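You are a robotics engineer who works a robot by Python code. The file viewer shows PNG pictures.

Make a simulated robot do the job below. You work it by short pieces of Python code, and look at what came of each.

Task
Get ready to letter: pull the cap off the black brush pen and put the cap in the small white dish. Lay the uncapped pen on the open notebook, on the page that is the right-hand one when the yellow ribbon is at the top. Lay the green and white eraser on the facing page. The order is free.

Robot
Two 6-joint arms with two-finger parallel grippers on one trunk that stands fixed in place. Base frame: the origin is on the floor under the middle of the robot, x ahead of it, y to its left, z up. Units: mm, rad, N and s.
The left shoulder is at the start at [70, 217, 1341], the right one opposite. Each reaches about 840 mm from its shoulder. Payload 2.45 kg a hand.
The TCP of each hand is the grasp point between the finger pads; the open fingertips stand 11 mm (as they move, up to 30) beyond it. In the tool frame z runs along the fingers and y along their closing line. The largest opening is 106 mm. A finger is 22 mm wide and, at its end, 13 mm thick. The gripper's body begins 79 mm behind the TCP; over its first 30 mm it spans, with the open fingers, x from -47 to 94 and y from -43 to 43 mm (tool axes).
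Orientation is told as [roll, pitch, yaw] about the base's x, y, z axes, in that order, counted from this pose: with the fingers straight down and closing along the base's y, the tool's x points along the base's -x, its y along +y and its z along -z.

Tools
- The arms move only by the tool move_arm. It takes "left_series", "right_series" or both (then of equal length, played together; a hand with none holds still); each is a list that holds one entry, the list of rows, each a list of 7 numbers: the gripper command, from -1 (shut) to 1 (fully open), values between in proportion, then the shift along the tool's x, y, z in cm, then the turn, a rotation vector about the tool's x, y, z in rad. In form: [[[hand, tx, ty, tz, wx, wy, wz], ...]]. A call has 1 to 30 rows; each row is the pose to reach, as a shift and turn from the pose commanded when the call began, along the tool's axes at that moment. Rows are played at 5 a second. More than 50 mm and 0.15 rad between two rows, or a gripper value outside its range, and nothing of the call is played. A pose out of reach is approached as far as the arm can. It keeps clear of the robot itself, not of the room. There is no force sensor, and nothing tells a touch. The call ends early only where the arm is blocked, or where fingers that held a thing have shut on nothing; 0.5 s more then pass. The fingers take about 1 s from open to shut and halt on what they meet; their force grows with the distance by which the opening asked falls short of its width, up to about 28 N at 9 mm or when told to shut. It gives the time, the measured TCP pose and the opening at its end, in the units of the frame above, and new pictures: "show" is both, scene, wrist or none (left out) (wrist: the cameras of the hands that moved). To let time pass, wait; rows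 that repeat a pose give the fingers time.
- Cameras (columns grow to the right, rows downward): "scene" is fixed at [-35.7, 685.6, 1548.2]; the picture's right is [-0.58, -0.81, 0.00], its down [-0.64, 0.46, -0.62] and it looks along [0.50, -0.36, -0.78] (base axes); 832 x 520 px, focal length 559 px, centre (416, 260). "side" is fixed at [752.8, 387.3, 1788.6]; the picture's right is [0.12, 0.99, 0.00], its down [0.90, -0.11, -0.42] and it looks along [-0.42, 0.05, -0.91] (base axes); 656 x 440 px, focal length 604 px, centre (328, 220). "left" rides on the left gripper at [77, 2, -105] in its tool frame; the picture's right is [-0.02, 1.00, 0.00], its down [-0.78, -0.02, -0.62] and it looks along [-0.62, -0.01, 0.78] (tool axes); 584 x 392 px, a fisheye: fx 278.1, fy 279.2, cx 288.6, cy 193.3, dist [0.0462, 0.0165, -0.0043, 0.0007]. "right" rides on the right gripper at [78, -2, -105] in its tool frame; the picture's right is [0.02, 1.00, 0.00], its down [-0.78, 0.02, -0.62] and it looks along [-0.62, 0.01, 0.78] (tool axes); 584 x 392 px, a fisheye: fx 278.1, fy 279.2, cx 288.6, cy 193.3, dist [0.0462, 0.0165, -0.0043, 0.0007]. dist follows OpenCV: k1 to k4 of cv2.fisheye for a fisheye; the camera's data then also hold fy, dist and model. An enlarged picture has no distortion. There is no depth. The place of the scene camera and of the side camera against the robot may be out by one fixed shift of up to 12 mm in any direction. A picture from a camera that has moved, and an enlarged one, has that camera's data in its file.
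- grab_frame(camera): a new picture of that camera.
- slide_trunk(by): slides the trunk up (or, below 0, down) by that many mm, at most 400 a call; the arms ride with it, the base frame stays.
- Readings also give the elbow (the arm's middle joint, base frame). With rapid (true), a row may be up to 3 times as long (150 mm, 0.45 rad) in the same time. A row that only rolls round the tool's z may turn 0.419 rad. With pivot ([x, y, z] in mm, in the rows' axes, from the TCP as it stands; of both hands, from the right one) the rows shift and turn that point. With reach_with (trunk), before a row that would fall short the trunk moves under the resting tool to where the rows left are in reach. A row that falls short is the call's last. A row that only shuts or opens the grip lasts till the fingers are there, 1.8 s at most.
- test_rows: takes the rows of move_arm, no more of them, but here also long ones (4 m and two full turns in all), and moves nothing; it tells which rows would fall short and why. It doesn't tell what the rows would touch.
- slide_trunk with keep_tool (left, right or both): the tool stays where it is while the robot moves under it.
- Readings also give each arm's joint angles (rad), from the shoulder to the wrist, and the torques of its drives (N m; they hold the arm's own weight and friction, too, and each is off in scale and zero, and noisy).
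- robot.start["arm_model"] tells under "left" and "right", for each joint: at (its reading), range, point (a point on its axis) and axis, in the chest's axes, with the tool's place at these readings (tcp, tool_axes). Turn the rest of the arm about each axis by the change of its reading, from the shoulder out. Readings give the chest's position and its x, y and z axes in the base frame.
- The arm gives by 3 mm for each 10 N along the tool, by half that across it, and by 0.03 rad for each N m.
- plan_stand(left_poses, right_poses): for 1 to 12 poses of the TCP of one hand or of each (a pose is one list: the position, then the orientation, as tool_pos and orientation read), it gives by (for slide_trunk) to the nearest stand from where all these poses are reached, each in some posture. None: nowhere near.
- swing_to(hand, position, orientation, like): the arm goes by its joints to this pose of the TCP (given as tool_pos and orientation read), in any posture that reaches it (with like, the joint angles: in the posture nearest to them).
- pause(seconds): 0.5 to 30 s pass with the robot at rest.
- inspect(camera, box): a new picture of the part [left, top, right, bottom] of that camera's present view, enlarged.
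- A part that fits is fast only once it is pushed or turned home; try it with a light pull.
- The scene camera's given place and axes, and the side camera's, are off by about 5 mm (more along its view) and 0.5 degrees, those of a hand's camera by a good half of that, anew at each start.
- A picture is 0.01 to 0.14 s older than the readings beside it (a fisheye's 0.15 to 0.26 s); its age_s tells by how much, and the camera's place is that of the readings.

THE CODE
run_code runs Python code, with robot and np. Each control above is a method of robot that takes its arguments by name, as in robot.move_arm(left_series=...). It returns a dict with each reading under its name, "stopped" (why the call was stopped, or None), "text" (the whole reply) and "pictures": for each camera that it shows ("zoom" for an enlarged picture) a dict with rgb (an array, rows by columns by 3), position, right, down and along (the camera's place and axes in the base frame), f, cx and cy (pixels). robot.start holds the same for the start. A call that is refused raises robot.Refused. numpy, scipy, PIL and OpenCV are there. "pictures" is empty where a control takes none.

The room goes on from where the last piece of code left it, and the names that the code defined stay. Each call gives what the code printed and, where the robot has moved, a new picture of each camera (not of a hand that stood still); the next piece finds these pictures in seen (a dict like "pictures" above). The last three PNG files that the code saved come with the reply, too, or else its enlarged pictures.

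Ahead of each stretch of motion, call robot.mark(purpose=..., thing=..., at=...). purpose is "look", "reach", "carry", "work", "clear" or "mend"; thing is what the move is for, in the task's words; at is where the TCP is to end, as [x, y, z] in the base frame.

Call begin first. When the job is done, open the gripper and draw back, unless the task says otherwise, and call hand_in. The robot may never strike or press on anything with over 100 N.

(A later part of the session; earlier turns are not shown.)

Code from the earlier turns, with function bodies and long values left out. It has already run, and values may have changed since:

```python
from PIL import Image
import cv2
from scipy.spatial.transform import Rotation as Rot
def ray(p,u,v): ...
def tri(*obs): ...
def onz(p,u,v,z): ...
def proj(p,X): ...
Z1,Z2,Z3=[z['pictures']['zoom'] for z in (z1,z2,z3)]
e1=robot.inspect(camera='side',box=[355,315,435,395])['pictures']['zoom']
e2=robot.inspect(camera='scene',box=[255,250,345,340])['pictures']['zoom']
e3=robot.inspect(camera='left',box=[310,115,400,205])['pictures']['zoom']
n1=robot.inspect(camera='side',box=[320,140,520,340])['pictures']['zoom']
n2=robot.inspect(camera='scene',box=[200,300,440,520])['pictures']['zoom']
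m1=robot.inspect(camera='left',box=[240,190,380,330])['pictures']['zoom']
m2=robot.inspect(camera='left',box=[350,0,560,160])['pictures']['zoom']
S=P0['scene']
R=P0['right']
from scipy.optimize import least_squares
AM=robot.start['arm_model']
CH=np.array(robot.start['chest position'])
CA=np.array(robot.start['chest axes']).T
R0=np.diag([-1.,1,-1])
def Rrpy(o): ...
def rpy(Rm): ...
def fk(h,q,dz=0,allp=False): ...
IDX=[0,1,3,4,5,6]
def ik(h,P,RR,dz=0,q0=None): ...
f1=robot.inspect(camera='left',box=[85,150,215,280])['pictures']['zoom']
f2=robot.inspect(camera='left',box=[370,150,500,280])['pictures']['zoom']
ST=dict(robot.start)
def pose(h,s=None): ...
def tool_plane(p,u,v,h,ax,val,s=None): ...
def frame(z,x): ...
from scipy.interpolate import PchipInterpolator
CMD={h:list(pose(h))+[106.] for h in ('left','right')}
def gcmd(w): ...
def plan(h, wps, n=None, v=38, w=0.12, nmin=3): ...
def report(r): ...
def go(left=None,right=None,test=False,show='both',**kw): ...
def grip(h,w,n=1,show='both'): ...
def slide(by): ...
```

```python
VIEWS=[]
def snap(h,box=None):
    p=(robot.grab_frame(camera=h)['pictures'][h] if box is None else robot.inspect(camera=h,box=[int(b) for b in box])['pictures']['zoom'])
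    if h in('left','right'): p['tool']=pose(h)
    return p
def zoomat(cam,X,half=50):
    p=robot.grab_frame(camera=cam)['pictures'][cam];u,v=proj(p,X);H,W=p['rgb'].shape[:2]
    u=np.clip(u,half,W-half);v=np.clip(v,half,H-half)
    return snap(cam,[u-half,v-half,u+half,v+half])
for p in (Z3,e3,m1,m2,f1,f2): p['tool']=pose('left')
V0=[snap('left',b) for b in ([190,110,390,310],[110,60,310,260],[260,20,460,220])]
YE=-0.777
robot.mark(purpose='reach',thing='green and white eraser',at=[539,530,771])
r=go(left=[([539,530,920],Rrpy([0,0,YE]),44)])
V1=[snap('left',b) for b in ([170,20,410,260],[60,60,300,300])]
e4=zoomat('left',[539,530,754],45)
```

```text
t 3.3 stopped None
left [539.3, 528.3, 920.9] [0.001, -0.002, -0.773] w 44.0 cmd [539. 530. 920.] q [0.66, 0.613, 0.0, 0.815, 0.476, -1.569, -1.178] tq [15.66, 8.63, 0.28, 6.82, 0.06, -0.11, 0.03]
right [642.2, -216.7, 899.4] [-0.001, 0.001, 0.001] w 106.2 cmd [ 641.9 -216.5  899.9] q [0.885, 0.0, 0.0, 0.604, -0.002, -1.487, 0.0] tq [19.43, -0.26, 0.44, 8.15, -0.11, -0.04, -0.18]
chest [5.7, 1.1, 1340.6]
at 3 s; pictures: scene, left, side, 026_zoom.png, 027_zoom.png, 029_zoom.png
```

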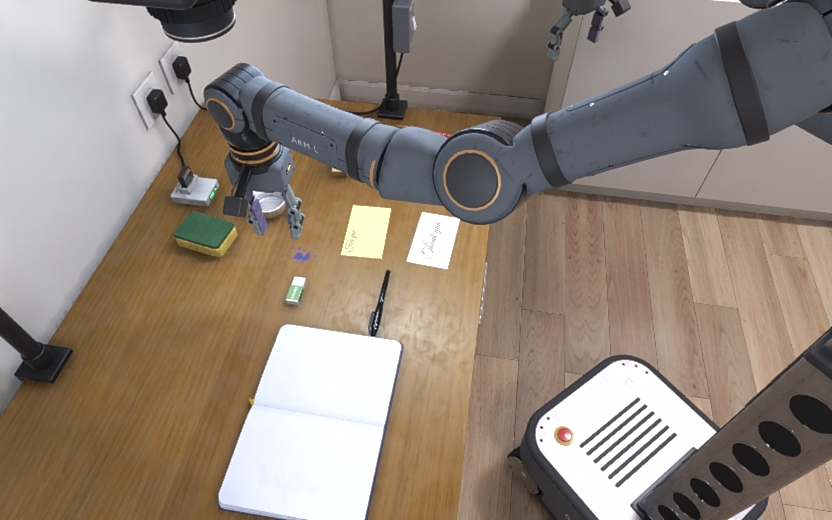

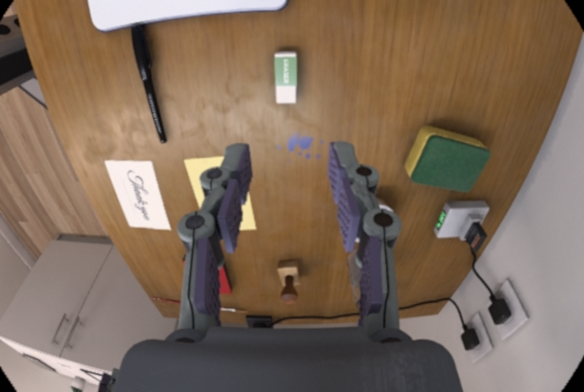

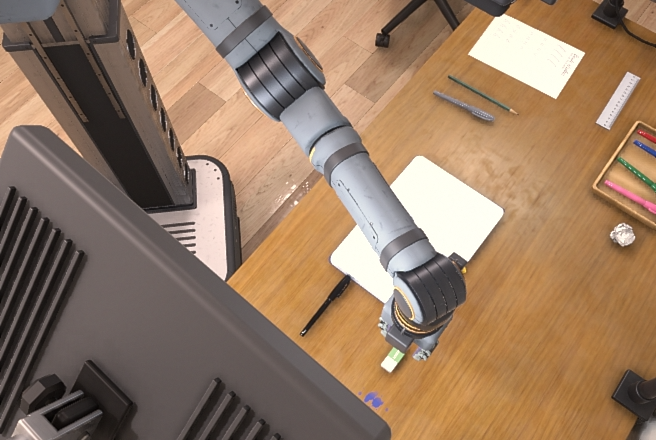

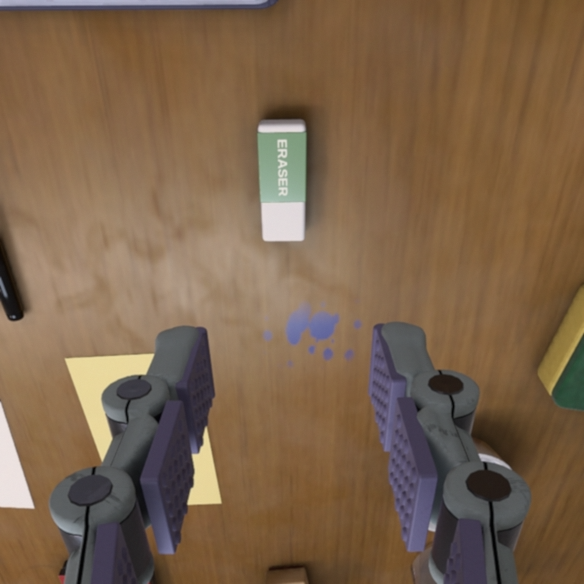

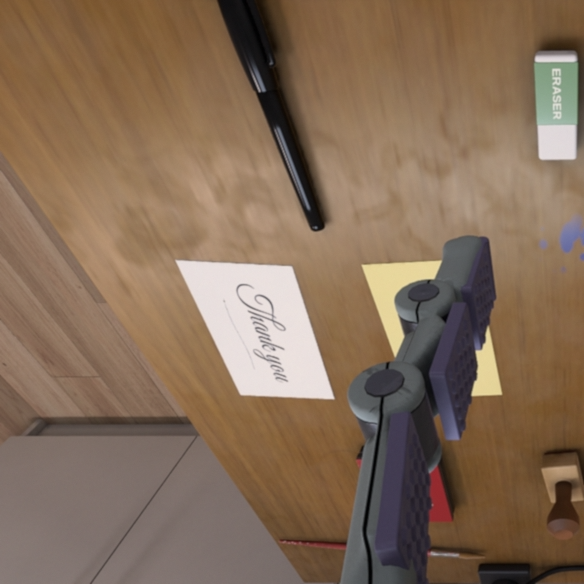

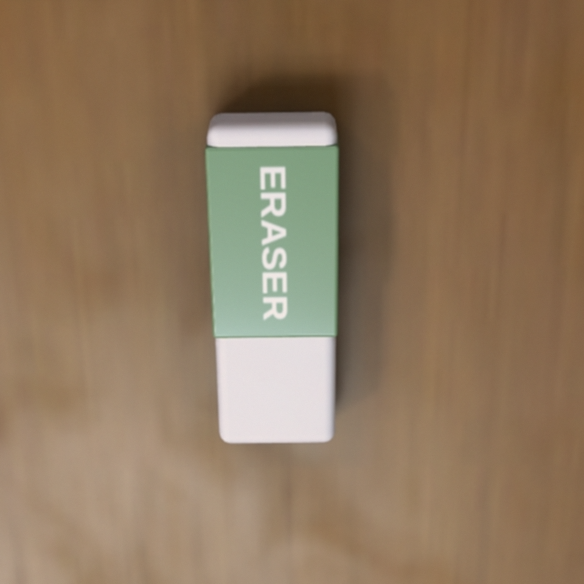

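```python
print(tri((e4,215,337),(e3,168,372)))
print(tri((e4,337,335),(e3,225,423)))
print(tri((e4,206,148),(e3,272,290)))
print(tri((e4,339,146),(e3,329,346)))
print('dots',tri((V1[0],268,336),(m1,235,27)),tri((V1[0],357,324),(m1,333,84)),tri((V1[0],328,354),(m1,273,88)))
for uv,y in [((207,330),-22),((214,396),-22),((374,326),22),((368,392),22)]: print(tool_plane(V1[0],*uv,'left',1,y))
V1+= [snap('left',b) for b in ([255,105,345,195],[90,10,230,150],[90,140,260,250])]
FS=[snap('scene',b) for b in ([270,190,470,320],)]+[snap('side',[280,270,430,420])]
robot.mark(purpose='reach',thing='green and white eraser',at=[539,530,771])
r=slide(-110)
V2=[snap('left',b) for b in ([170,20,410,260],[20,60,260,300],[220,90,360,230])]
```

```text
(array([531.6, 518.9, 755.8]), [0.7, 0.7])
(array([546.3, 533.5, 755.4]), [0.6, 0.6])
(array([510.7, 539.4, 756. ]), [1.0, 1.0])
(array([525.7, 554.2, 755.5]), [0.9, 0.9])
dots (array([586.4, 464.9, 743.1]), [0.9, 0.9]) (array([615.7, 505.4, 745.1]), [0.6, 0.6]) (array([618.9, 480.7, 743.7]), [0.8, 0.8])
[  2.7 -22.   36.2]
[-18.4 -22.   34.1]
[12.  22.  19.5]
[-8.4 22.  20.5]
t 5.3 stopped None
left [538.3, 527.3, 811.8] [0.001, -0.002, -0.773] w 44.0 cmd [539. 530. 810.] q [0.656, 0.614, 0.0, 0.82, 0.478, -1.571, -1.176] tq [16.68, 7.68, 0.03, 6.41, -0.07, -0.01, -0.05]
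right [641.0, -215.0, 789.9] [-0.001, 0.001, 0.001] w 106.2 cmd [ 641.9 -216.5  789.9] q [0.885, 0.0, 0.0, 0.606, -0.002, -1.489, 0.0] tq [19.51, 0.25, 0.65, 8.07, -0.12, 0.12, -0.15]
chest [4.1, 2.3, 1230.4]
at 5 s; pictures: scene, right, left, side, 037_zoom.png, 038_zoom.png, 039_zoom.png
```

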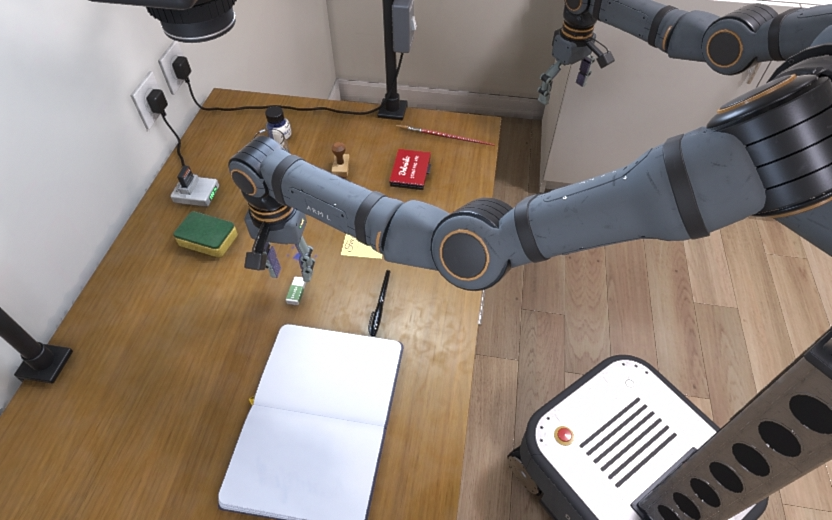

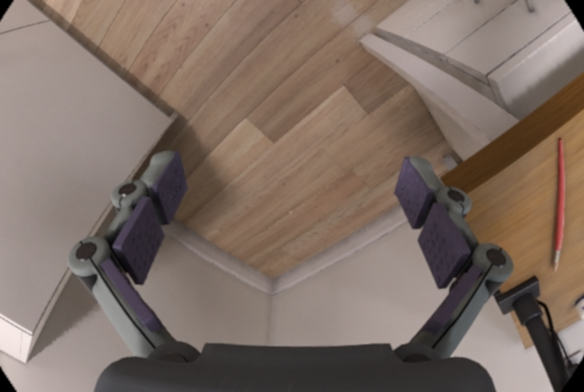

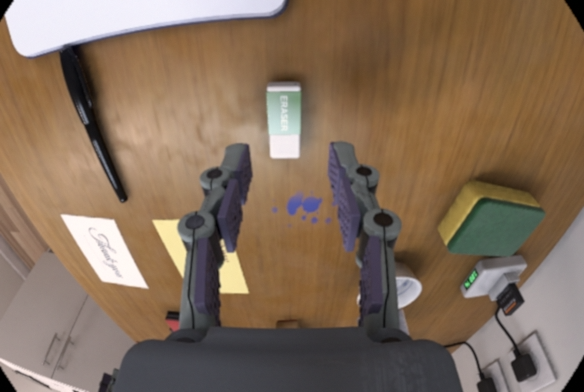

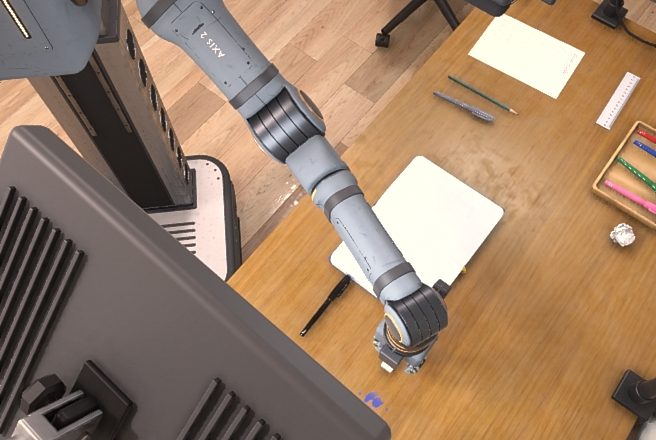

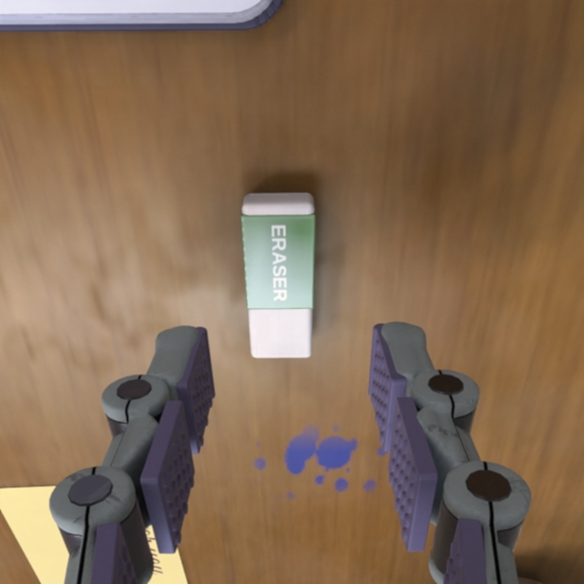

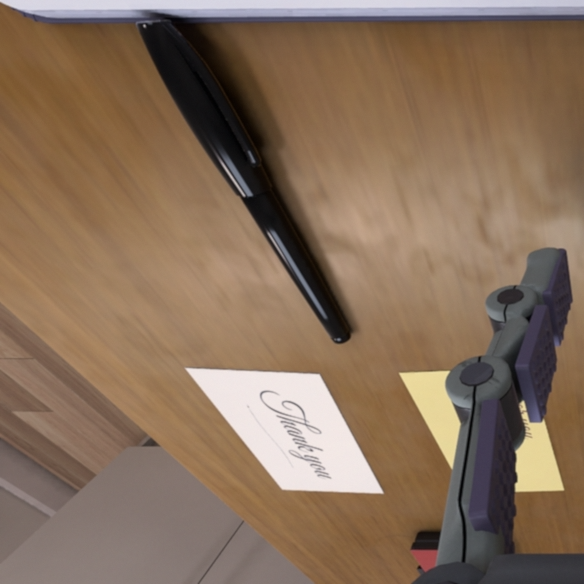

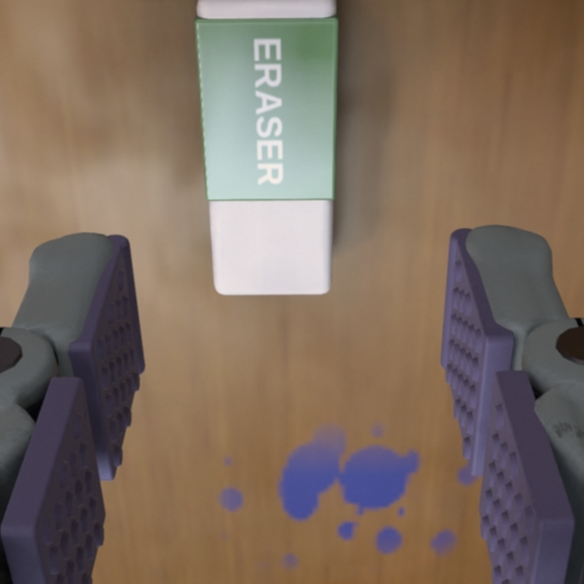

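```python
def refine(p,X,win=6):
    g=cv2.cvtColor(p['rgb'],cv2.COLOR_RGB2GRAY).astype(np.float32);uv=proj(p,X)
    if not(20<uv[0]<g.shape[1]-20 and 20<uv[1]<g.shape[0]-20): return None
    m=np.zeros(g.shape,np.uint8);cv2.circle(m,(int(uv[0]),int(uv[1])),18 if 'tool' in p else 30,255,-1)
    c=cv2.goodFeaturesToTrack(cv2.GaussianBlur(g,(0,0),1),1,.01,3,mask=m,blockSize=5)
    c=cv2.cornerSubPix(g,c,(win,win),(-1,-1),(3,40,.01))
    return c[0,0].astype(float)
cards={'w1':(176,260),'w2':(293,266),'w3':(335,399),'w4':(240,395),'y1':(361,265),'y3':(502,395)}
PT={k:onz(V1[1],*v,744) for k,v in cards.items()}
OBS=[]
tiles=[]
for k,X in PT.items():
    row=[]
    for nm,p in(('0',V0[1]),('1',V1[1]),('2',V2[1]),('s',FS[0])):
        c=refine(p,X)
        t=np.zeros((120,120,3),np.uint8)
        if c is not None:
            if nm!='s' or k!='y3': OBS.append((k,p,c))
            t=cv2.resize(cv2.getRectSubPix(p['rgb'],(30,30),tuple(c)),(120,120));cv2.circle(t,(60,60),2,(255,0,0),-1)
            print(k,nm,c.round(1),(c-proj(p,X)).round(1))
        row.append(t)
    tiles.append(np.vstack(row))
Image.fromarray(np.hstack(tiles)).save('t.png')
```

```text
w1 0 [180.1 144.4] [-4.2 -8.3]
w1 1 [174.8 259.8] [-1.2 -0.2]
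w1 2 [184.5 367.6] [ 4.8 -3.5]
w1 s [724.9 316.5] [ 11.9 -15. ]
w2 0 [309.4 251.7] [-1.9 -5.3]
w2 1 [291.4 265.9] [-1.5 -0.2]
w2 2 [318.8 373.7] [ 2.  -2.9]
w2 s [561.4 285.6] [  7.8 -16.2]
w3 0 [179.1 375.4] [-8. -8.]
w3 1 [334.2 398.6] [-0.8 -0.4]
w3 2 [383.5 493. ] [ 1.1 -3.3]
w3 s [623.9  87.2] [  8.9 -18.1]
w4 0 [ 62.7 298.5] [-2.8 -5.7]
w4 1 [240.2 394.7] [ 0.2 -0.4]
w4 2 [281.7 489.2] [ 3.4 -3.9]
w4 s [775.5 118.5] [ 10.2 -12.8]
y1 0 [380.6 302.7] [ 0.3 -4.3]
y1 1 [361.  264.4] [ 0.  -0.7]
y1 2 [398.4 372.5] [ 2.6 -3.1]
y1 s [462.1 274.1] [  4.3 -15.9]
y3 0 [373.2 485.2] [ 0.5 -2.7]
y3 1 [501.7 394.2] [-0.3 -0.9]
y3 2 [563.8 489.9] [-0.1 -2.8]
y3 s [348.4  60.3] [  3.3 -17.9]
at 5 s; pictures: t.png
```

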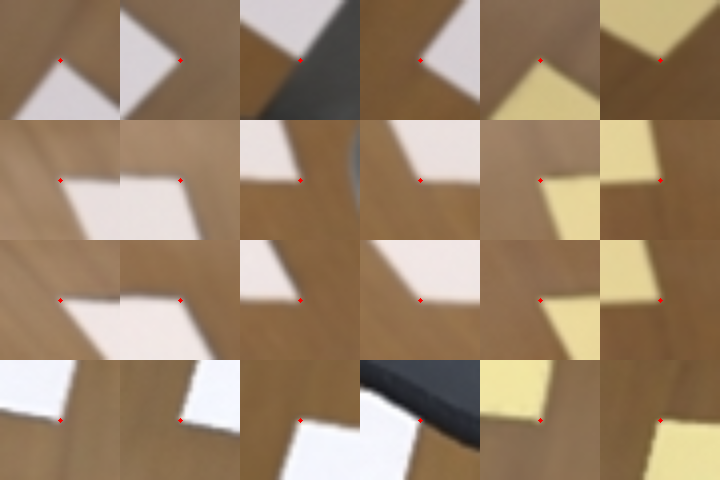

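```python
OBS=[o for o in OBS if 'tool' in o[1] and not(o[0]=='w3' and o[1] is V0[1])]
def add(k,*a):
    for p,u,v in a: OBS.append((k,p,np.array([u,v],float)))
add('E1',(e4,215,337),(e3,168,372),(V2[2],207,200))
add('E2',(e4,337,335),(e3,225,423),(V2[2],335,199))
add('E3',(e4,206,148),(e3,272,290),(V2[2],195,19))
add('E4',(e4,339,146),(e3,329,346),(V2[2],339,17))
add('d1',(V1[0],268,336),(m1,235,27),(V2[2],231,499))
add('d2',(V1[0],328,354),(m1,273,88),(V2[2],389,540))
add('d3',(V1[0],349,355),(m1,292,104),(V2[2],444,543))
add('d4',(V1[0],311,350),(m1,262,73),(V2[2],346,530))
def corr(p,c,e=np.zeros(6)):
    P,RR=p['tool'];q=dict(p);M=Rot.from_rotvec(RR@c[3:]+e[3:]).as_matrix()
    q['position']=p['position']+RR@c[:3]+e[:3]
    for k in('right','down','along'): q[k]=M@p[k]
    return q
def ba(OBS,flat='wyd'):
    names=sorted({o[0] for o in OBS});keys=sorted({tuple(o[1]['tool'][0]) for o in OBS})
    X0=np.array([tri(*[(p,*c) for k,p,c in OBS if k==n])[0] for n in names])
    nk=len(keys)
    def f(x):
        c=x[:6];zd=x[6];E=x[7:7+6*nk].reshape(-1,6);X=x[7+6*nk:].reshape(-1,3);r=[c[:3]/3,c[3:]/.005,(E[:,:3]/.6).ravel(),(E[:,3:]/.0015).ravel()]
        for k,p,uv in OBS:
            r.append((proj(corr(p,c,E[keys.index(tuple(p['tool'][0]))]),X[names.index(k)])-uv)/max(1,p['f']/1200))
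        r.append([(X[i,2]-zd)/.2 for i,n in enumerate(names) if n[0] in flat])
        return np.concatenate(r)
    s=least_squares(f,np.r_[np.zeros(6),744,np.zeros(6*nk),X0.ravel()],x_scale='jac')
    sd=np.sqrt(np.diag(np.linalg.inv(s.jac.T@s.jac)))
    print('cost',round(2*s.cost,1),len(s.fun)-len(s.x),'cam',s.x[:6].round(4),sd[:6].round(4),'desk',s.x[6].round(1),sd[6].round(1))
    print(s.x[7:7+6*nk].reshape(-1,6).round(4))
    return s.x[:6],dict(zip(names,s.x[7+6*nk:].reshape(-1,3).round(1)))
np.set_printoptions(suppress=True,linewidth=160)
CL,PP=ba(OBS);print(PP)
def mid(p,a,b,wd,h='left'):
    P,RR=p['tool'];o,d1=ray(p,*a);_,d2=ray(p,*b);o=RR.T@(o-P);d1=RR.T@d1;d2=RR.T@d2
    d1/=np.hypot(d1[0],d1[2]);d2/=np.hypot(d2[0],d2[2]);s=wd/abs(d1[1]-d2[1])
    return (o+s*d1).round(1),(o+s*d2).round(1)
for c in (np.zeros(6),CL):
    p=corr(V2[2],c)
    print(mid(p,(130,239),(450,233),44),mid(p,(145,368),(441,362),44))
    print([tool_plane(p,*uv,'left',0,x) for uv,x in [((130,239),11),((450,233),11),((145,368),-11),((441,362),-11)]])
s2=zoomat('scene',[538,528,775],45)
```

```text
cost 11.8 49 cam [2.2817 0.4412 0.0078 0.0079 0.001  0.0006] [1.952  1.72   3.     0.0021 0.0027 0.0046] desk 739.1 3.5
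[[-0.0673 -0.1039 -0.1084 -0.0005  0.0004  0.0004]
 [-0.332   0.1525  0.1852 -0.0007  0.0008 -0.0003]
 [ 0.3992 -0.0486 -0.0768  0.0004 -0.0009 -0.0002]]
{'E1': array([530.4, 517.8, 751.5]), 'E2': array([545.4, 532.6, 750.7]), 'E3': array([509.4, 538.6, 751.5]), 'E4': array([524.6, 553.6, 750.7]), 'd1': array([585.5, 463. , 739.1]), 'd2': array([619. , 479. , 739.1]), 'd3': array([628.5, 487.1, 739.1]), 'd4': array([610.1, 474.2, 739.1]), 'w1': array([421.3, 284.3, 739.1]), 'w2': array([478.3, 334.3, 739.1]), 'w3': array([561.6, 238.6, 739.1]), 'w4': array([504.7, 188.5, 739.1]), 'y1': array([510.4, 367.6, 739.1]), 'y3': array([655.5, 339.2, 739.1])}
(array([  6.3, -19.4,  29.4]), array([ 6.3, 24.6, 29.4])) (array([-14.6, -19.3,  28.3]), array([-14.6,  24.7,  28.3]))
[array([ 11. , -17.9,  20.7]), array([11. , 23.3, 20.6]), array([-11. , -18.4,  23.1]), array([-11. ,  23.9,  23.3])]
(array([  8.7, -20. ,  29.4]), array([ 8.8, 24. , 29.5])) (array([-12.3, -20. ,  28.3]), array([-12.1,  24. ,  28.5]))
[array([ 11. , -19.3,  25.1]), array([11. , 23.3, 25.3]), array([-11. , -19.7,  26.5]), array([-11. ,  23.8,  27. ])]
at 5 s; pictures: 042_zoom.png
```

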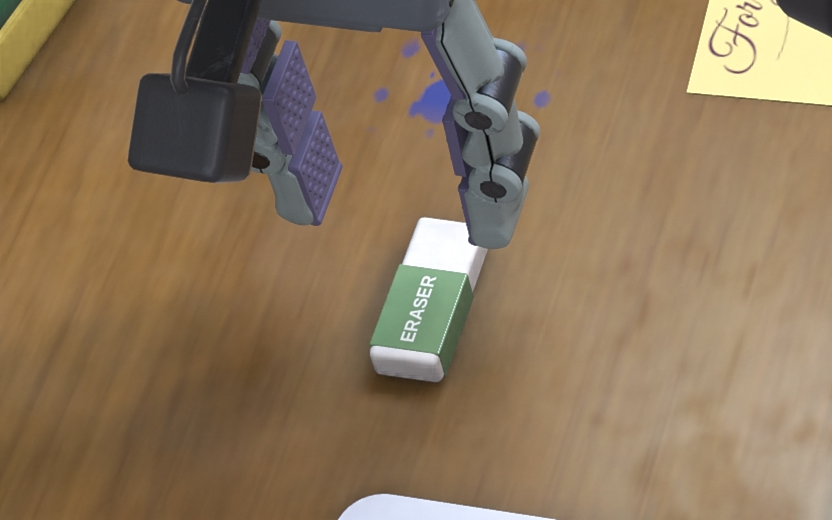

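```python
FOBS=[(f1,(476,98),1,-1,106),(f1,(512,212),-1,-1,106),(f2,(87,91),1,1,106),(f2,(58,207),-1,1,106),
      (V2[2],(130,239),1,-1,44),(V2[2],(145,368),-1,-1,44),(V2[2],(450,233),1,1,44),(V2[2],(441,362),-1,1,44)]
def ba(OBS,flat='wyd'):
    names=sorted({o[0] for o in OBS});keys=sorted({tuple(o[1]['tool'][0]) for o in OBS})
    X0=np.array([tri(*[(p,*c) for k,p,c in OBS if k==n])[0] for n in names])
    nk=len(keys)
    def f(x):
        c=x[:6];zd=x[6];z106,z44,hw,dw=x[7:11];E=x[11:11+6*nk].reshape(-1,6);X=x[11+6*nk:].reshape(-1,3)
        r=[c[:3]/3,c[3:]/.005,(E[:,:3]/.6).ravel(),(E[:,3:]/.0015).ravel(),[(z106-10.5)/1,(hw-10.5)/.5,dw/.7]]
        for k,p,uv in OBS:
            r.append((proj(corr(p,c,E[keys.index(tuple(p['tool'][0]))]),X[names.index(k)])-uv)/max(1,p['f']/1200))
        for p,uv,sx,sy,w in FOBS:
            P,RR=p['tool'];r.append((proj(corr(p,c),P+RR@[sx*hw,sy*(w+dw)/2,z106 if w>100 else z44])-uv)/3)
        r.append([(X[i,2]-zd)/.2 for i,n in enumerate(names) if n[0] in flat])
        return np.concatenate(r)
    s=least_squares(f,np.r_[np.zeros(6),744,11,28,10.5,0,np.zeros(6*nk),X0.ravel()],x_scale='jac')
    sd=np.sqrt(np.diag(np.linalg.inv(s.jac.T@s.jac)))
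    print('cost',round(2*s.cost,1),len(s.fun)-len(s.x),'cam',s.x[:6].round(4),sd[:6].round(4),'desk,z106,z44,hw,dw',s.x[6:11].round(1),sd[6:11].round(1))
    return s.x[:6],dict(zip(names,s.x[11+6*nk:].reshape(-1,3).round(1)))
CL,PP=ba(OBS);print(PP)
p=corr(V2[0],CL);zt=PP['E1'][2]
a,b=onz(p,279,203,zt),onz(p,281,358,zt);print(a,b,(a+b)/2)
```

```text
cost 83.5 64 cam [ 6.2225 -0.7786 -0.8292  0.0071  0.0007 -0.0042] [0.6635 0.4113 1.1927 0.0019 0.0026 0.003 ] desk,z106,z44,hw,dw [738.3  10.6  31.4  10.9   0.5] [1.7 1.  1.1 0.2 0.5]
{'E1': array([527.6, 519.2, 750.6]), 'E2': array([542.7, 534.2, 749.8]), 'E3': array([506.3, 540. , 750.6]), 'E4': array([521.6, 555.2, 749.7]), 'd1': array([583.3, 464.3, 738.3]), 'd2': array([617.1, 480.5, 738.3]), 'd3': array([626.5, 488.8, 738.3]), 'd4': array([608. , 475.7, 738.3]), 'w1': array([418.9, 283.8, 738.2]), 'w2': array([476. , 334.3, 738.3]), 'w3': array([560.3, 238.4, 738.3]), 'w4': array([503.3, 188. , 738.3]), 'y1': array([508.1, 367.9, 738.3]), 'y3': array([654.4, 340.1, 738.3])}
[512.3 550.3 750.6] [548.7 513.8 750.6] [530.5  532.05 750.6 ]
at 5 s; pictures: none, as the robot has not moved
```

```python
def sync(h):
    P,RR=pose(h);CMD[h][0]=P;CMD[h][1]=RR
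sync('left');sync('right')
robot.mark(purpose='reach',thing='green and white eraser',at=[531,530.5,772.5])
r=go(left=[([531,530.5,772.5],Rrpy([0,0,YE]),None)],v=14)
V3=[snap('left',b) for b in ([170,20,410,260],[0,60,240,300],[220,120,360,260])]
s3=zoomat('scene',[531,530,755],45)
r=grip('left',12)
s4=zoomat('scene',[531,530,755],45)
V3b=snap('left',[220,90,360,230])
```

```text
t 6.7 stopped None
left [529.9, 531.5, 772.9] [-0.004, 0.004, -0.785] w 44.0 cmd [531.  530.5 772.5] q [0.67, 0.586, 0.0, 0.684, 0.45, -1.459, -1.229] tq [15.43, 8.49, 0.33, 6.37, 0.0, 0.0, -0.01]
right [641.1, -214.9, 789.4] [-0.001, 0.001, 0.001] w 106.2 cmd [ 641.  -215.   789.9] q [0.885, 0.0, 0.0, 0.604, -0.002, -1.489, 0.0] tq [19.42, 0.03, 0.35, 7.8, -0.17, 0.09, -0.21]
chest [4.4, 2.4, 1230.4]
t 7.6 stopped None
left [530.3, 531.1, 773.0] [-0.005, 0.004, -0.785] w 12.1 cmd [531.  530.5 772.5] q [0.675, 0.585, 0.0, 0.679, 0.447, -1.459, -1.23] tq [16.02, 7.8, 0.33, 6.34, -0.05, -0.1, -0.03]
right [641.2, -214.9, 789.5] [-0.001, 0.001, 0.001] w 106.2 cmd [ 641.  -215.   789.9] q [0.887, 0.0, 0.0, 0.604, -0.002, -1.489, 0.0] tq [18.98, -0.07, 0.23, 8.45, -0.09, 0.03, -0.21]
chest [4.4, 2.4, 1230.4]
at 8 s; pictures: scene, left, side, 048_zoom.png, 051_zoom.png, 052_zoom.png
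```

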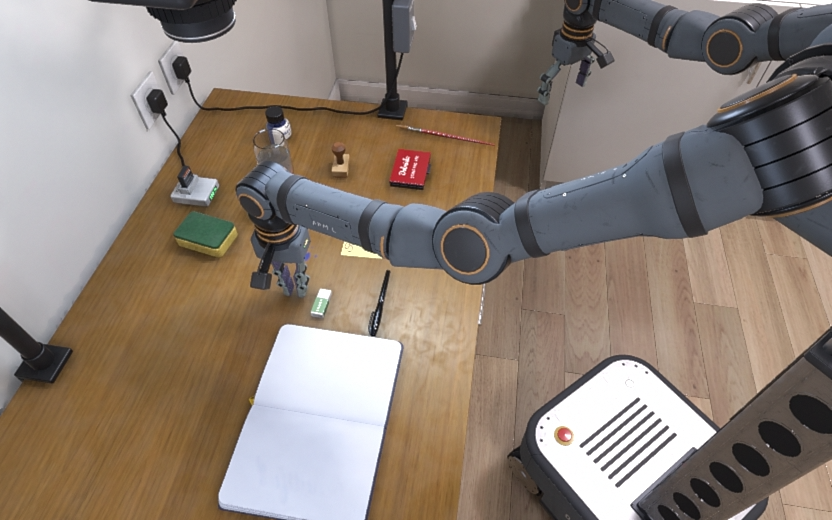

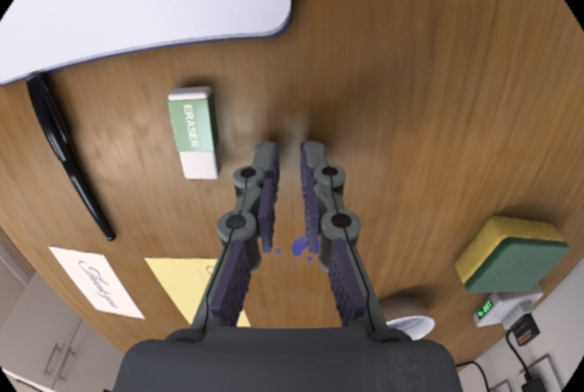

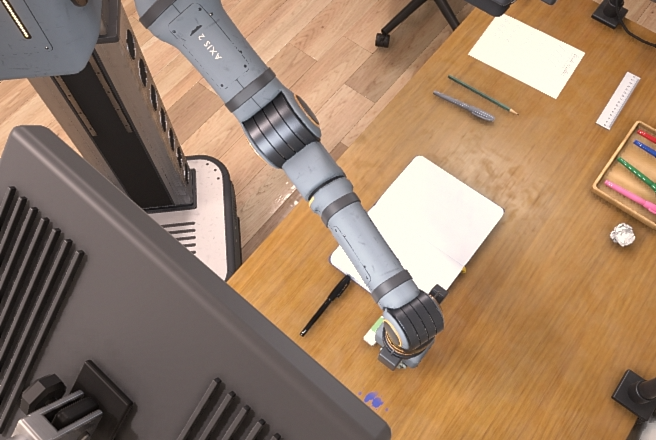

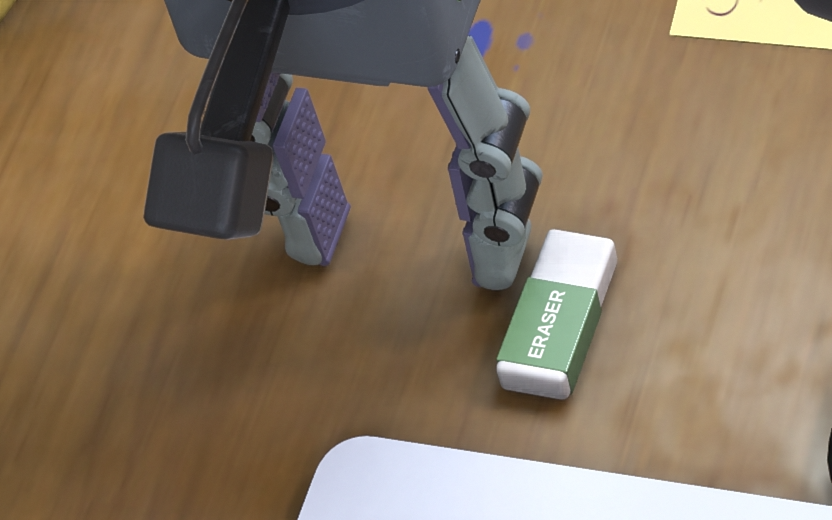

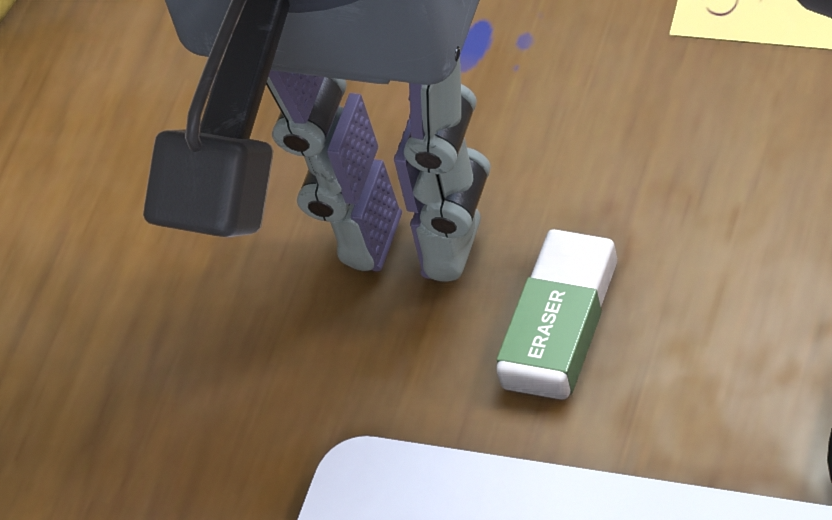

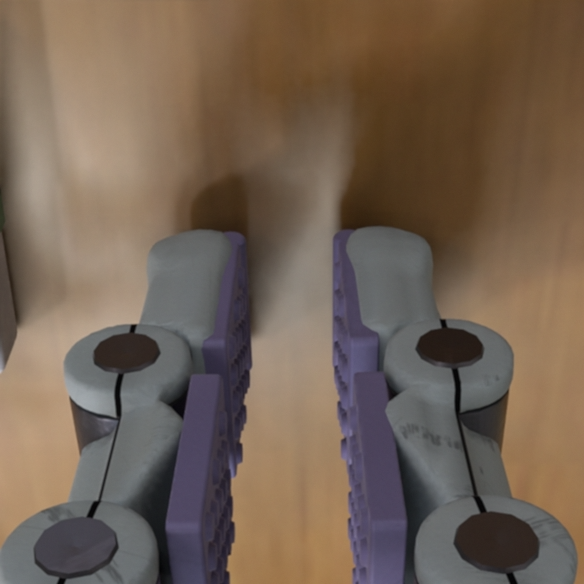

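```python
e5=snap('left',[140,75,260,195])
e6=robot.inspect(camera='side',box=[280,240,430,390])['pictures']['zoom']
for k in ('w1','w2','w3','w4','y1'):
    for p in (V3[1],):
        c=refine(corr(p,CL),PP[k]);print(k,c,None if c is None else c-proj(corr(p,CL),PP[k]))
e7=snap('left',[10,60,270,320])
```

```text
w1 [213.34799194 421.81344604] [-1.50220574 -0.33201778]
w2 [347.5163269  426.55560303] [-2.17731879 -0.67049866]
w3 [418.2093811  529.76123047] [-1.42376694 -0.78078004]
w4 [318.93365479 526.73071289] [-1.07049041 -0.6799516 ]
y1 [427.24328613 425.5239563 ] [-1.49441911 -0.42465993]
at 8 s; pictures: 054_zoom.png, 055_zoom.png, 056_zoom.png
```

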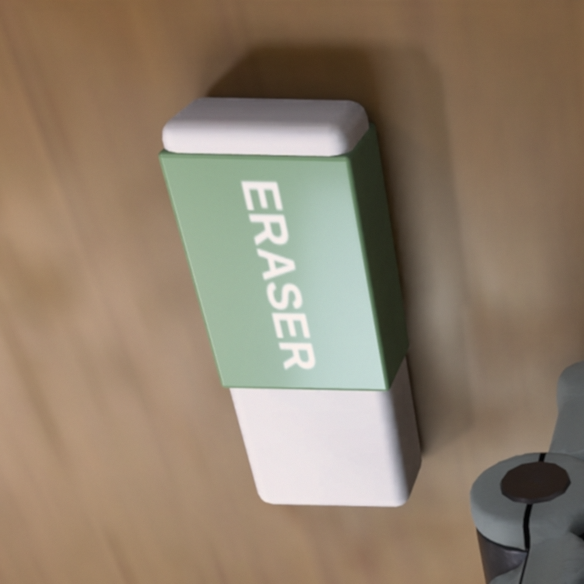

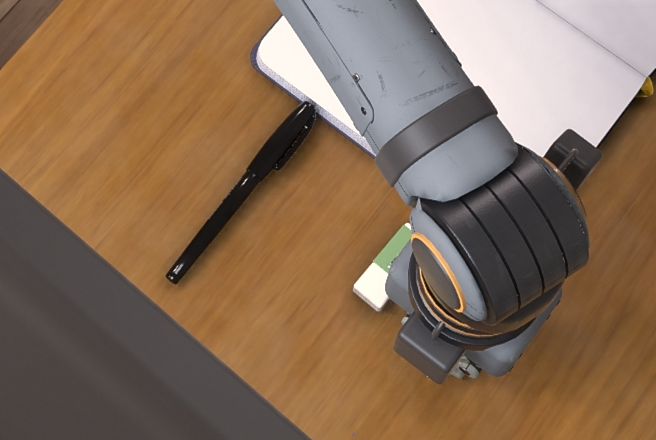

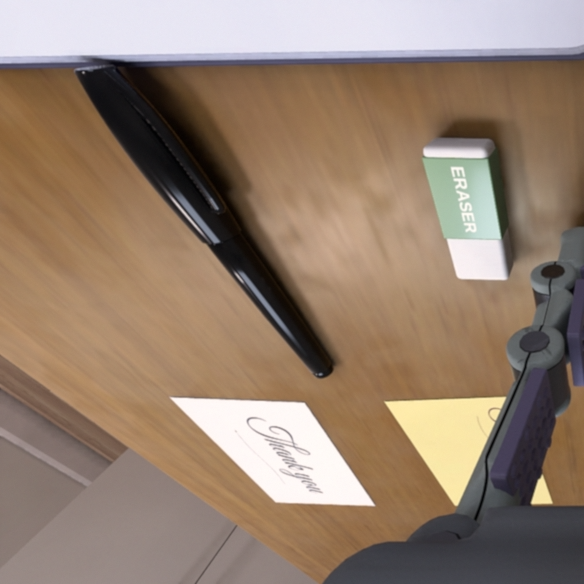

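```python
for k in ('w1','w2','w3','w4','y1'):
    OBS.append((k,V3[1],refine(corr(V3[1],CL),PP[k])))
CL,PP=ba(OBS)
zt=(PP['E1'][2]+PP['E2'][2])/2
p=corr(e5,CL)
c=np.array([onz(p,*uv,zt) for uv in [(222,386),(387,389),(160,152),(350,156)]]);print(c)
d=(c[0]+c[1]-c[2]-c[3])/2;d/=np.linalg.norm(d);EC=c.mean(0)+7.5*d;YE2=np.arctan2(d[1],d[0]);print(EC,YE2)
p=corr(V3b,CL);print([tool_plane(p,*uv,'left',0,x) for uv,x in [((245,236),11),((335,234),11)]])
assert np.linalg.norm(EC[:2]-[490,505])<15 and abs(YE2+.78)<.1
T=np.array([EC[0]-.5,EC[1]-.5,772]);P=CMD['left'][0]
robot.mark(purpose='mend',thing='green and white eraser',at=T.round(1).tolist())
RE=Rrpy([0,0,YE2])
r=go(left=[(P+[-1,-1,20],None,14),((P+T)/2+[0,0,30],None,36),(T+[1,1,20],RE,44),(T,RE,44)],v=16)
e8=snap('left',[220,90,360,230])
s5=zoomat('scene',T-[0,0,18],45)
```

```text
cost 85.0 74 cam [ 6.2418 -0.7546 -0.8551  0.0073  0.0007 -0.0043] [0.6523 0.403  1.1884 0.0018 0.0024 0.0029] desk,z106,z44,hw,dw [738.5  10.6  31.4  10.9   0.6] [1.5 1.  1.1 0.2 0.5]
[[479.1 494.9 750.4]
 [494.6 509.5 750.4]
 [458.9 516.8 750.4]
 [474.5 531.5 750.4]]
[481.84692273 507.65000228 750.4       ] -0.8281274838188614
[array([11. , -5.6, 27.7]), array([11. ,  6.7, 28. ])]
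t 10.4 stopped None
left [482.0, 507.1, 771.3] [0.001, 0.003, -0.831] w 44.2 cmd [481.3 507.2 772. ] q [0.328, 0.679, 0.0, 1.134, 0.635, -1.546, -1.103] tq [12.42, 10.03, 0.12, 5.92, 0.02, -0.04, 0.0]
right [641.0, -214.9, 789.4] [-0.001, 0.001, 0.001] w 106.2 cmd [ 641.  -215.   789.9] q [0.887, 0.0, 0.0, 0.6, -0.002, -1.487, 0.0] tq [19.26, -0.05, 0.08, 7.95, -0.07, -0.01, -0.16]
chest [4.0, 2.4, 1230.4]
at 10 s; pictures: scene, left, side, 058_zoom.png, 060_zoom.png
```

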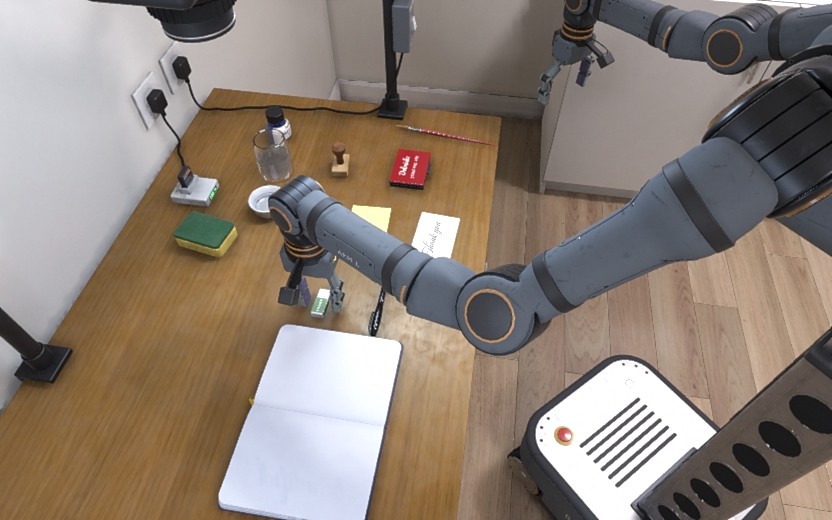

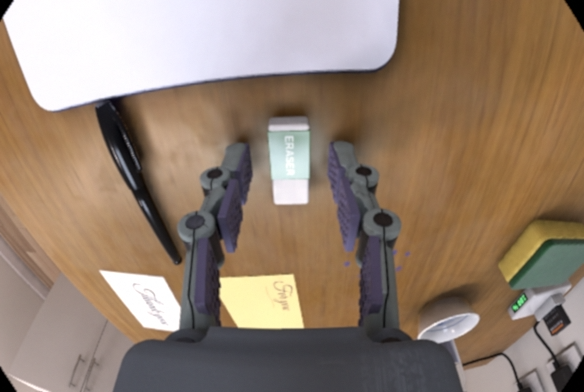

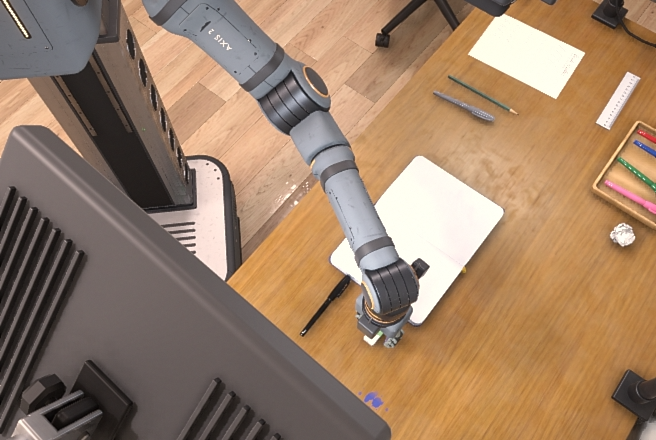

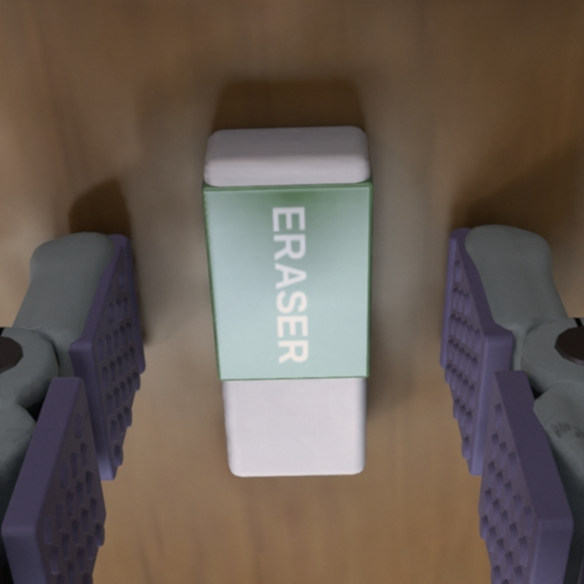

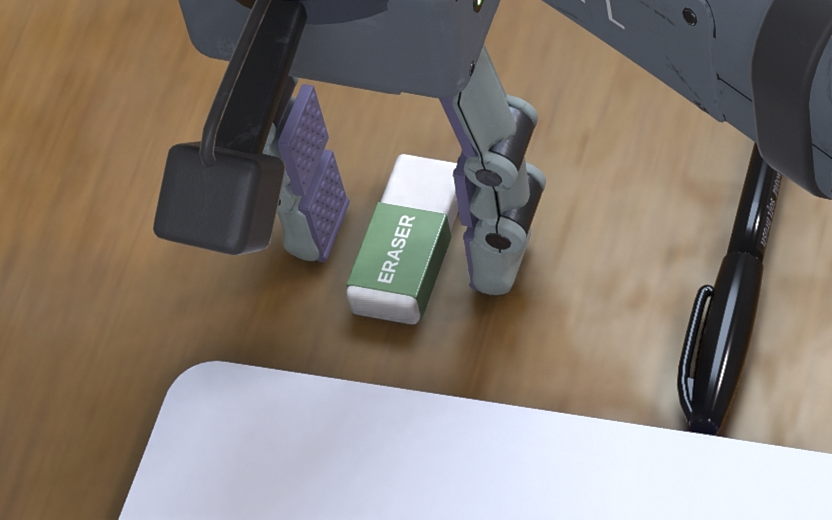

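```python
robot.mark(purpose='reach',thing='green and white eraser',at=T.round(1).tolist())
r=grip('left',13)
e9=snap('left',[220,90,360,230])
dishL=snap('left',[405,280,495,370])
nb=robot.inspect(camera='scene',box=[205,440,335,520])['pictures']['zoom']
print('spine top',tri((n1,425,279),(n2,259,247)),tri((corr(m2,CL),232,343),(n2,259,247)))
print('eraser top fixed cams',tri((e1,287,224),(e2,433,210)),tri((e1,398,191),(e2,336,280)))
for z in (745,750,755): 
    a,b=onz(corr(m2,CL),232,343,z),onz(corr(m2,CL),77,32,z);print(z,a,b,np.linalg.norm(a-b))
```

```text
t 11.7 stopped None
left [482.3, 507.2, 771.4] [-0.002, 0.002, -0.835] w 21.4 cmd [481.3 507.2 772. ] q [0.332, 0.679, 0.0, 1.129, 0.634, -1.55, -1.105] tq [12.75, 9.54, 0.21, 6.44, -0.06, -0.15, -0.08]
right [641.1, -215.0, 789.5] [-0.001, 0.001, 0.001] w 106.2 cmd [ 641.  -215.   789.9] q [0.887, 0.0, 0.0, 0.6, -0.002, -1.487, 0.0] tq [18.95, 0.16, 0.44, 8.19, -0.13, 0.06, -0.15]
chest [4.1, 2.4, 1230.4]
spine top (array([393.6, 680.2, 750.5]), [1.3, 1.3]) (array([382.5, 676.8, 759.4]), [5.6, 5.6])
eraser top fixed cams (array([538.9, 514.8, 757. ]), [0.6, 0.6]) (array([533. , 550.5, 757.4]), [0.8, 0.8])
745 [380.3 683.  745. ] [237.6 540.2 745. ] 201.8789984124153
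750 [379.3 679.5 750. ] [238.8 538.9 750. ] 198.76772876903334
755 [378.3 676.  755. ] [240.  537.7 755. ] 195.58573567619902
at 12 s; pictures: scene, left, side, 063_zoom.png, 064_zoom.png, 065_zoom.png
```

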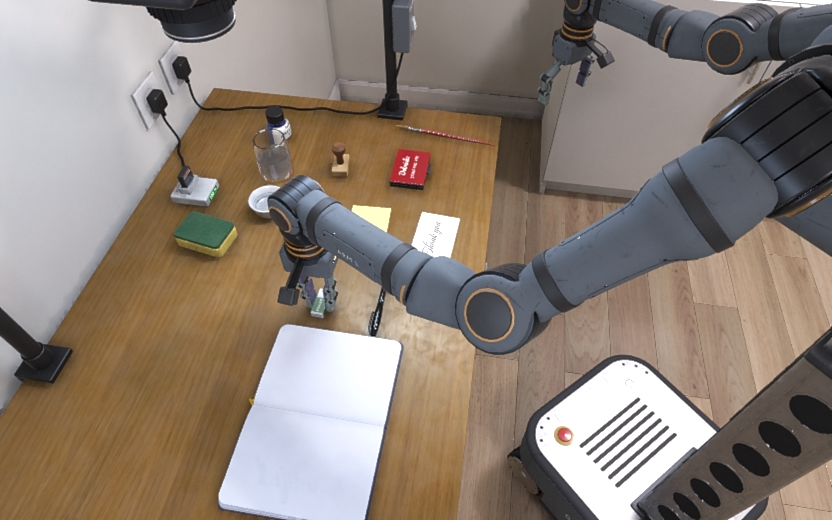

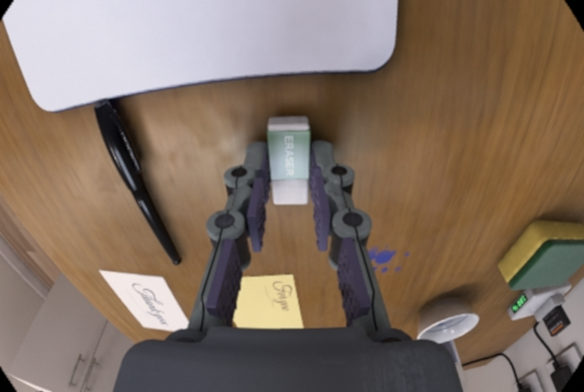

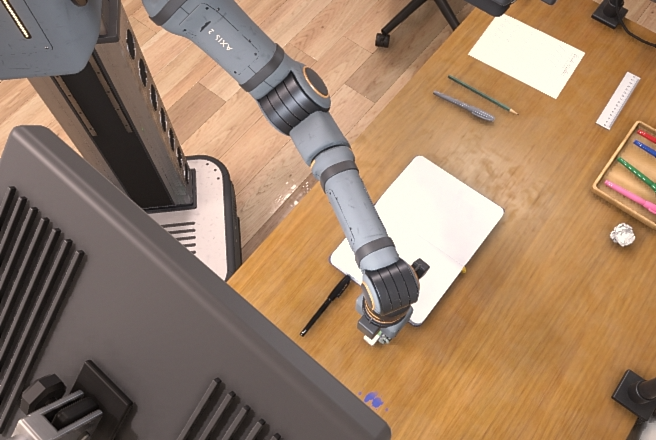

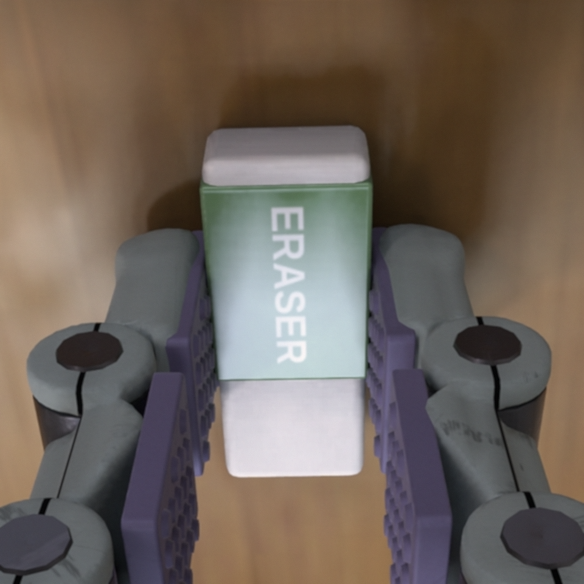

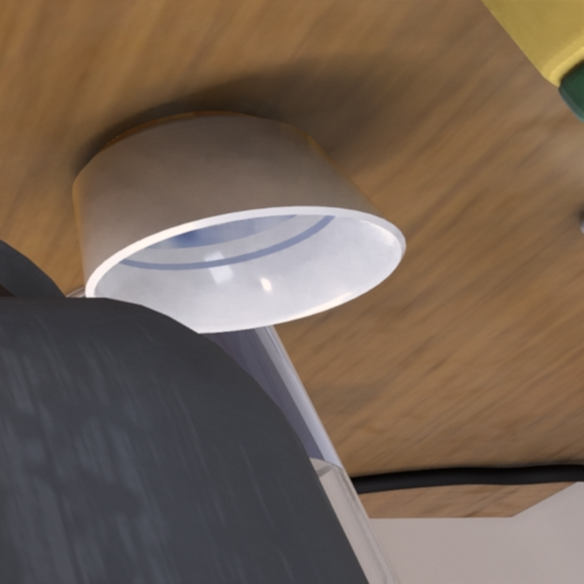

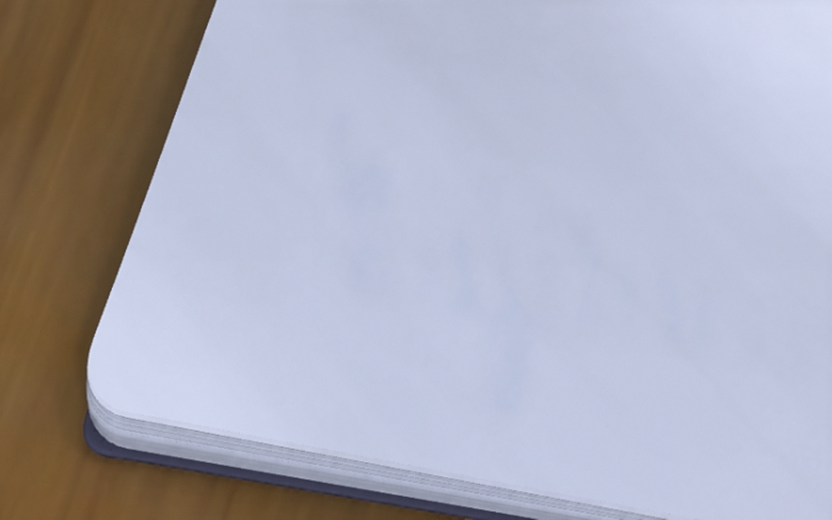

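```python
NBa=snap('left',[300,0,440,140]);NBb=snap('left',[0,20,160,180])
for dz in (-10,-30,-50):
    print(dz,ik('left',np.array([262,662,800]),RE,dz),ik('left',np.array([262,662,780]),RE,dz),ik('left',np.array([365,558,820]),RE,dz),ik('left',np.array([400,452,769]),RE,dz))
robot.mark(purpose='carry',thing='green and white eraser',at=[263,662,784])
r=slide(75)
NBc=snap('left',[280,0,420,140]);NBd=snap('left',[30,0,190,160])
```

```text
-10 (array([-0.31,  1.08,  0.  ,  0.96,  1.34, -1.04, -1.45]), 0.0) (array([-0.21,  1.  ,  0.  ,  0.86,  1.26, -1.05, -1.51]), 0.0) (array([-0.12,  0.93,  0.  ,  1.25,  0.98, -1.27, -1.1 ]), 0.0) (array([-0.01,  0.6 ,  0.  ,  1.29,  0.62, -1.33, -0.99]), 0.0)
-30 (array([-0.42,  1.17,  0.  ,  1.05,  1.45, -1.01, -1.4 ]), 0.0) (array([-0.31,  1.08,  0.  ,  0.96,  1.34, -1.04, -1.45]), 0.0) (array([-0.16,  0.99,  0.  ,  1.32,  1.05, -1.27, -1.05]), 0.0) (array([-0.03,  0.65,  0.  ,  1.37,  0.66, -1.37, -0.95]), 0.0)
-50 (array([-0.57,  1.29,  0.  ,  1.12,  1.6 , -0.95, -1.37]), 0.0) (array([-0.42,  1.17,  0.  ,  1.05,  1.45, -1.01, -1.4 ]), 0.0) (array([-0.21,  1.07,  0.  ,  1.38,  1.12, -1.27, -1.01]), 0.0) (array([-0.06,  0.69,  0.  ,  1.44,  0.7 , -1.41, -0.91]), 0.0)
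t 13.3 stopped None
left [483.7, 509.5, 845.8] [-0.002, 0.002, -0.835] w 21.4 cmd [481.3 507.2 847. ] q [0.335, 0.677, 0.0, 1.124, 0.632, -1.548, -1.108] tq [12.5, 10.43, 0.25, 5.88, 0.08, -0.17, 0.03]
right [642.2, -217.1, 864.3] [-0.001, 0.003, 0.001] w 106.2 cmd [ 641.  -215.   864.9] q [0.89, 0.0, 0.0, 0.597, -0.002, -1.485, 0.0] tq [18.76, -0.09, 0.5, 8.39, -0.15, -0.06, -0.2]
chest [5.1, 0.8, 1304.5]
at 13 s; pictures: scene, right, left, side, 068_zoom.png, 070_zoom.png, 071_zoom.png
```

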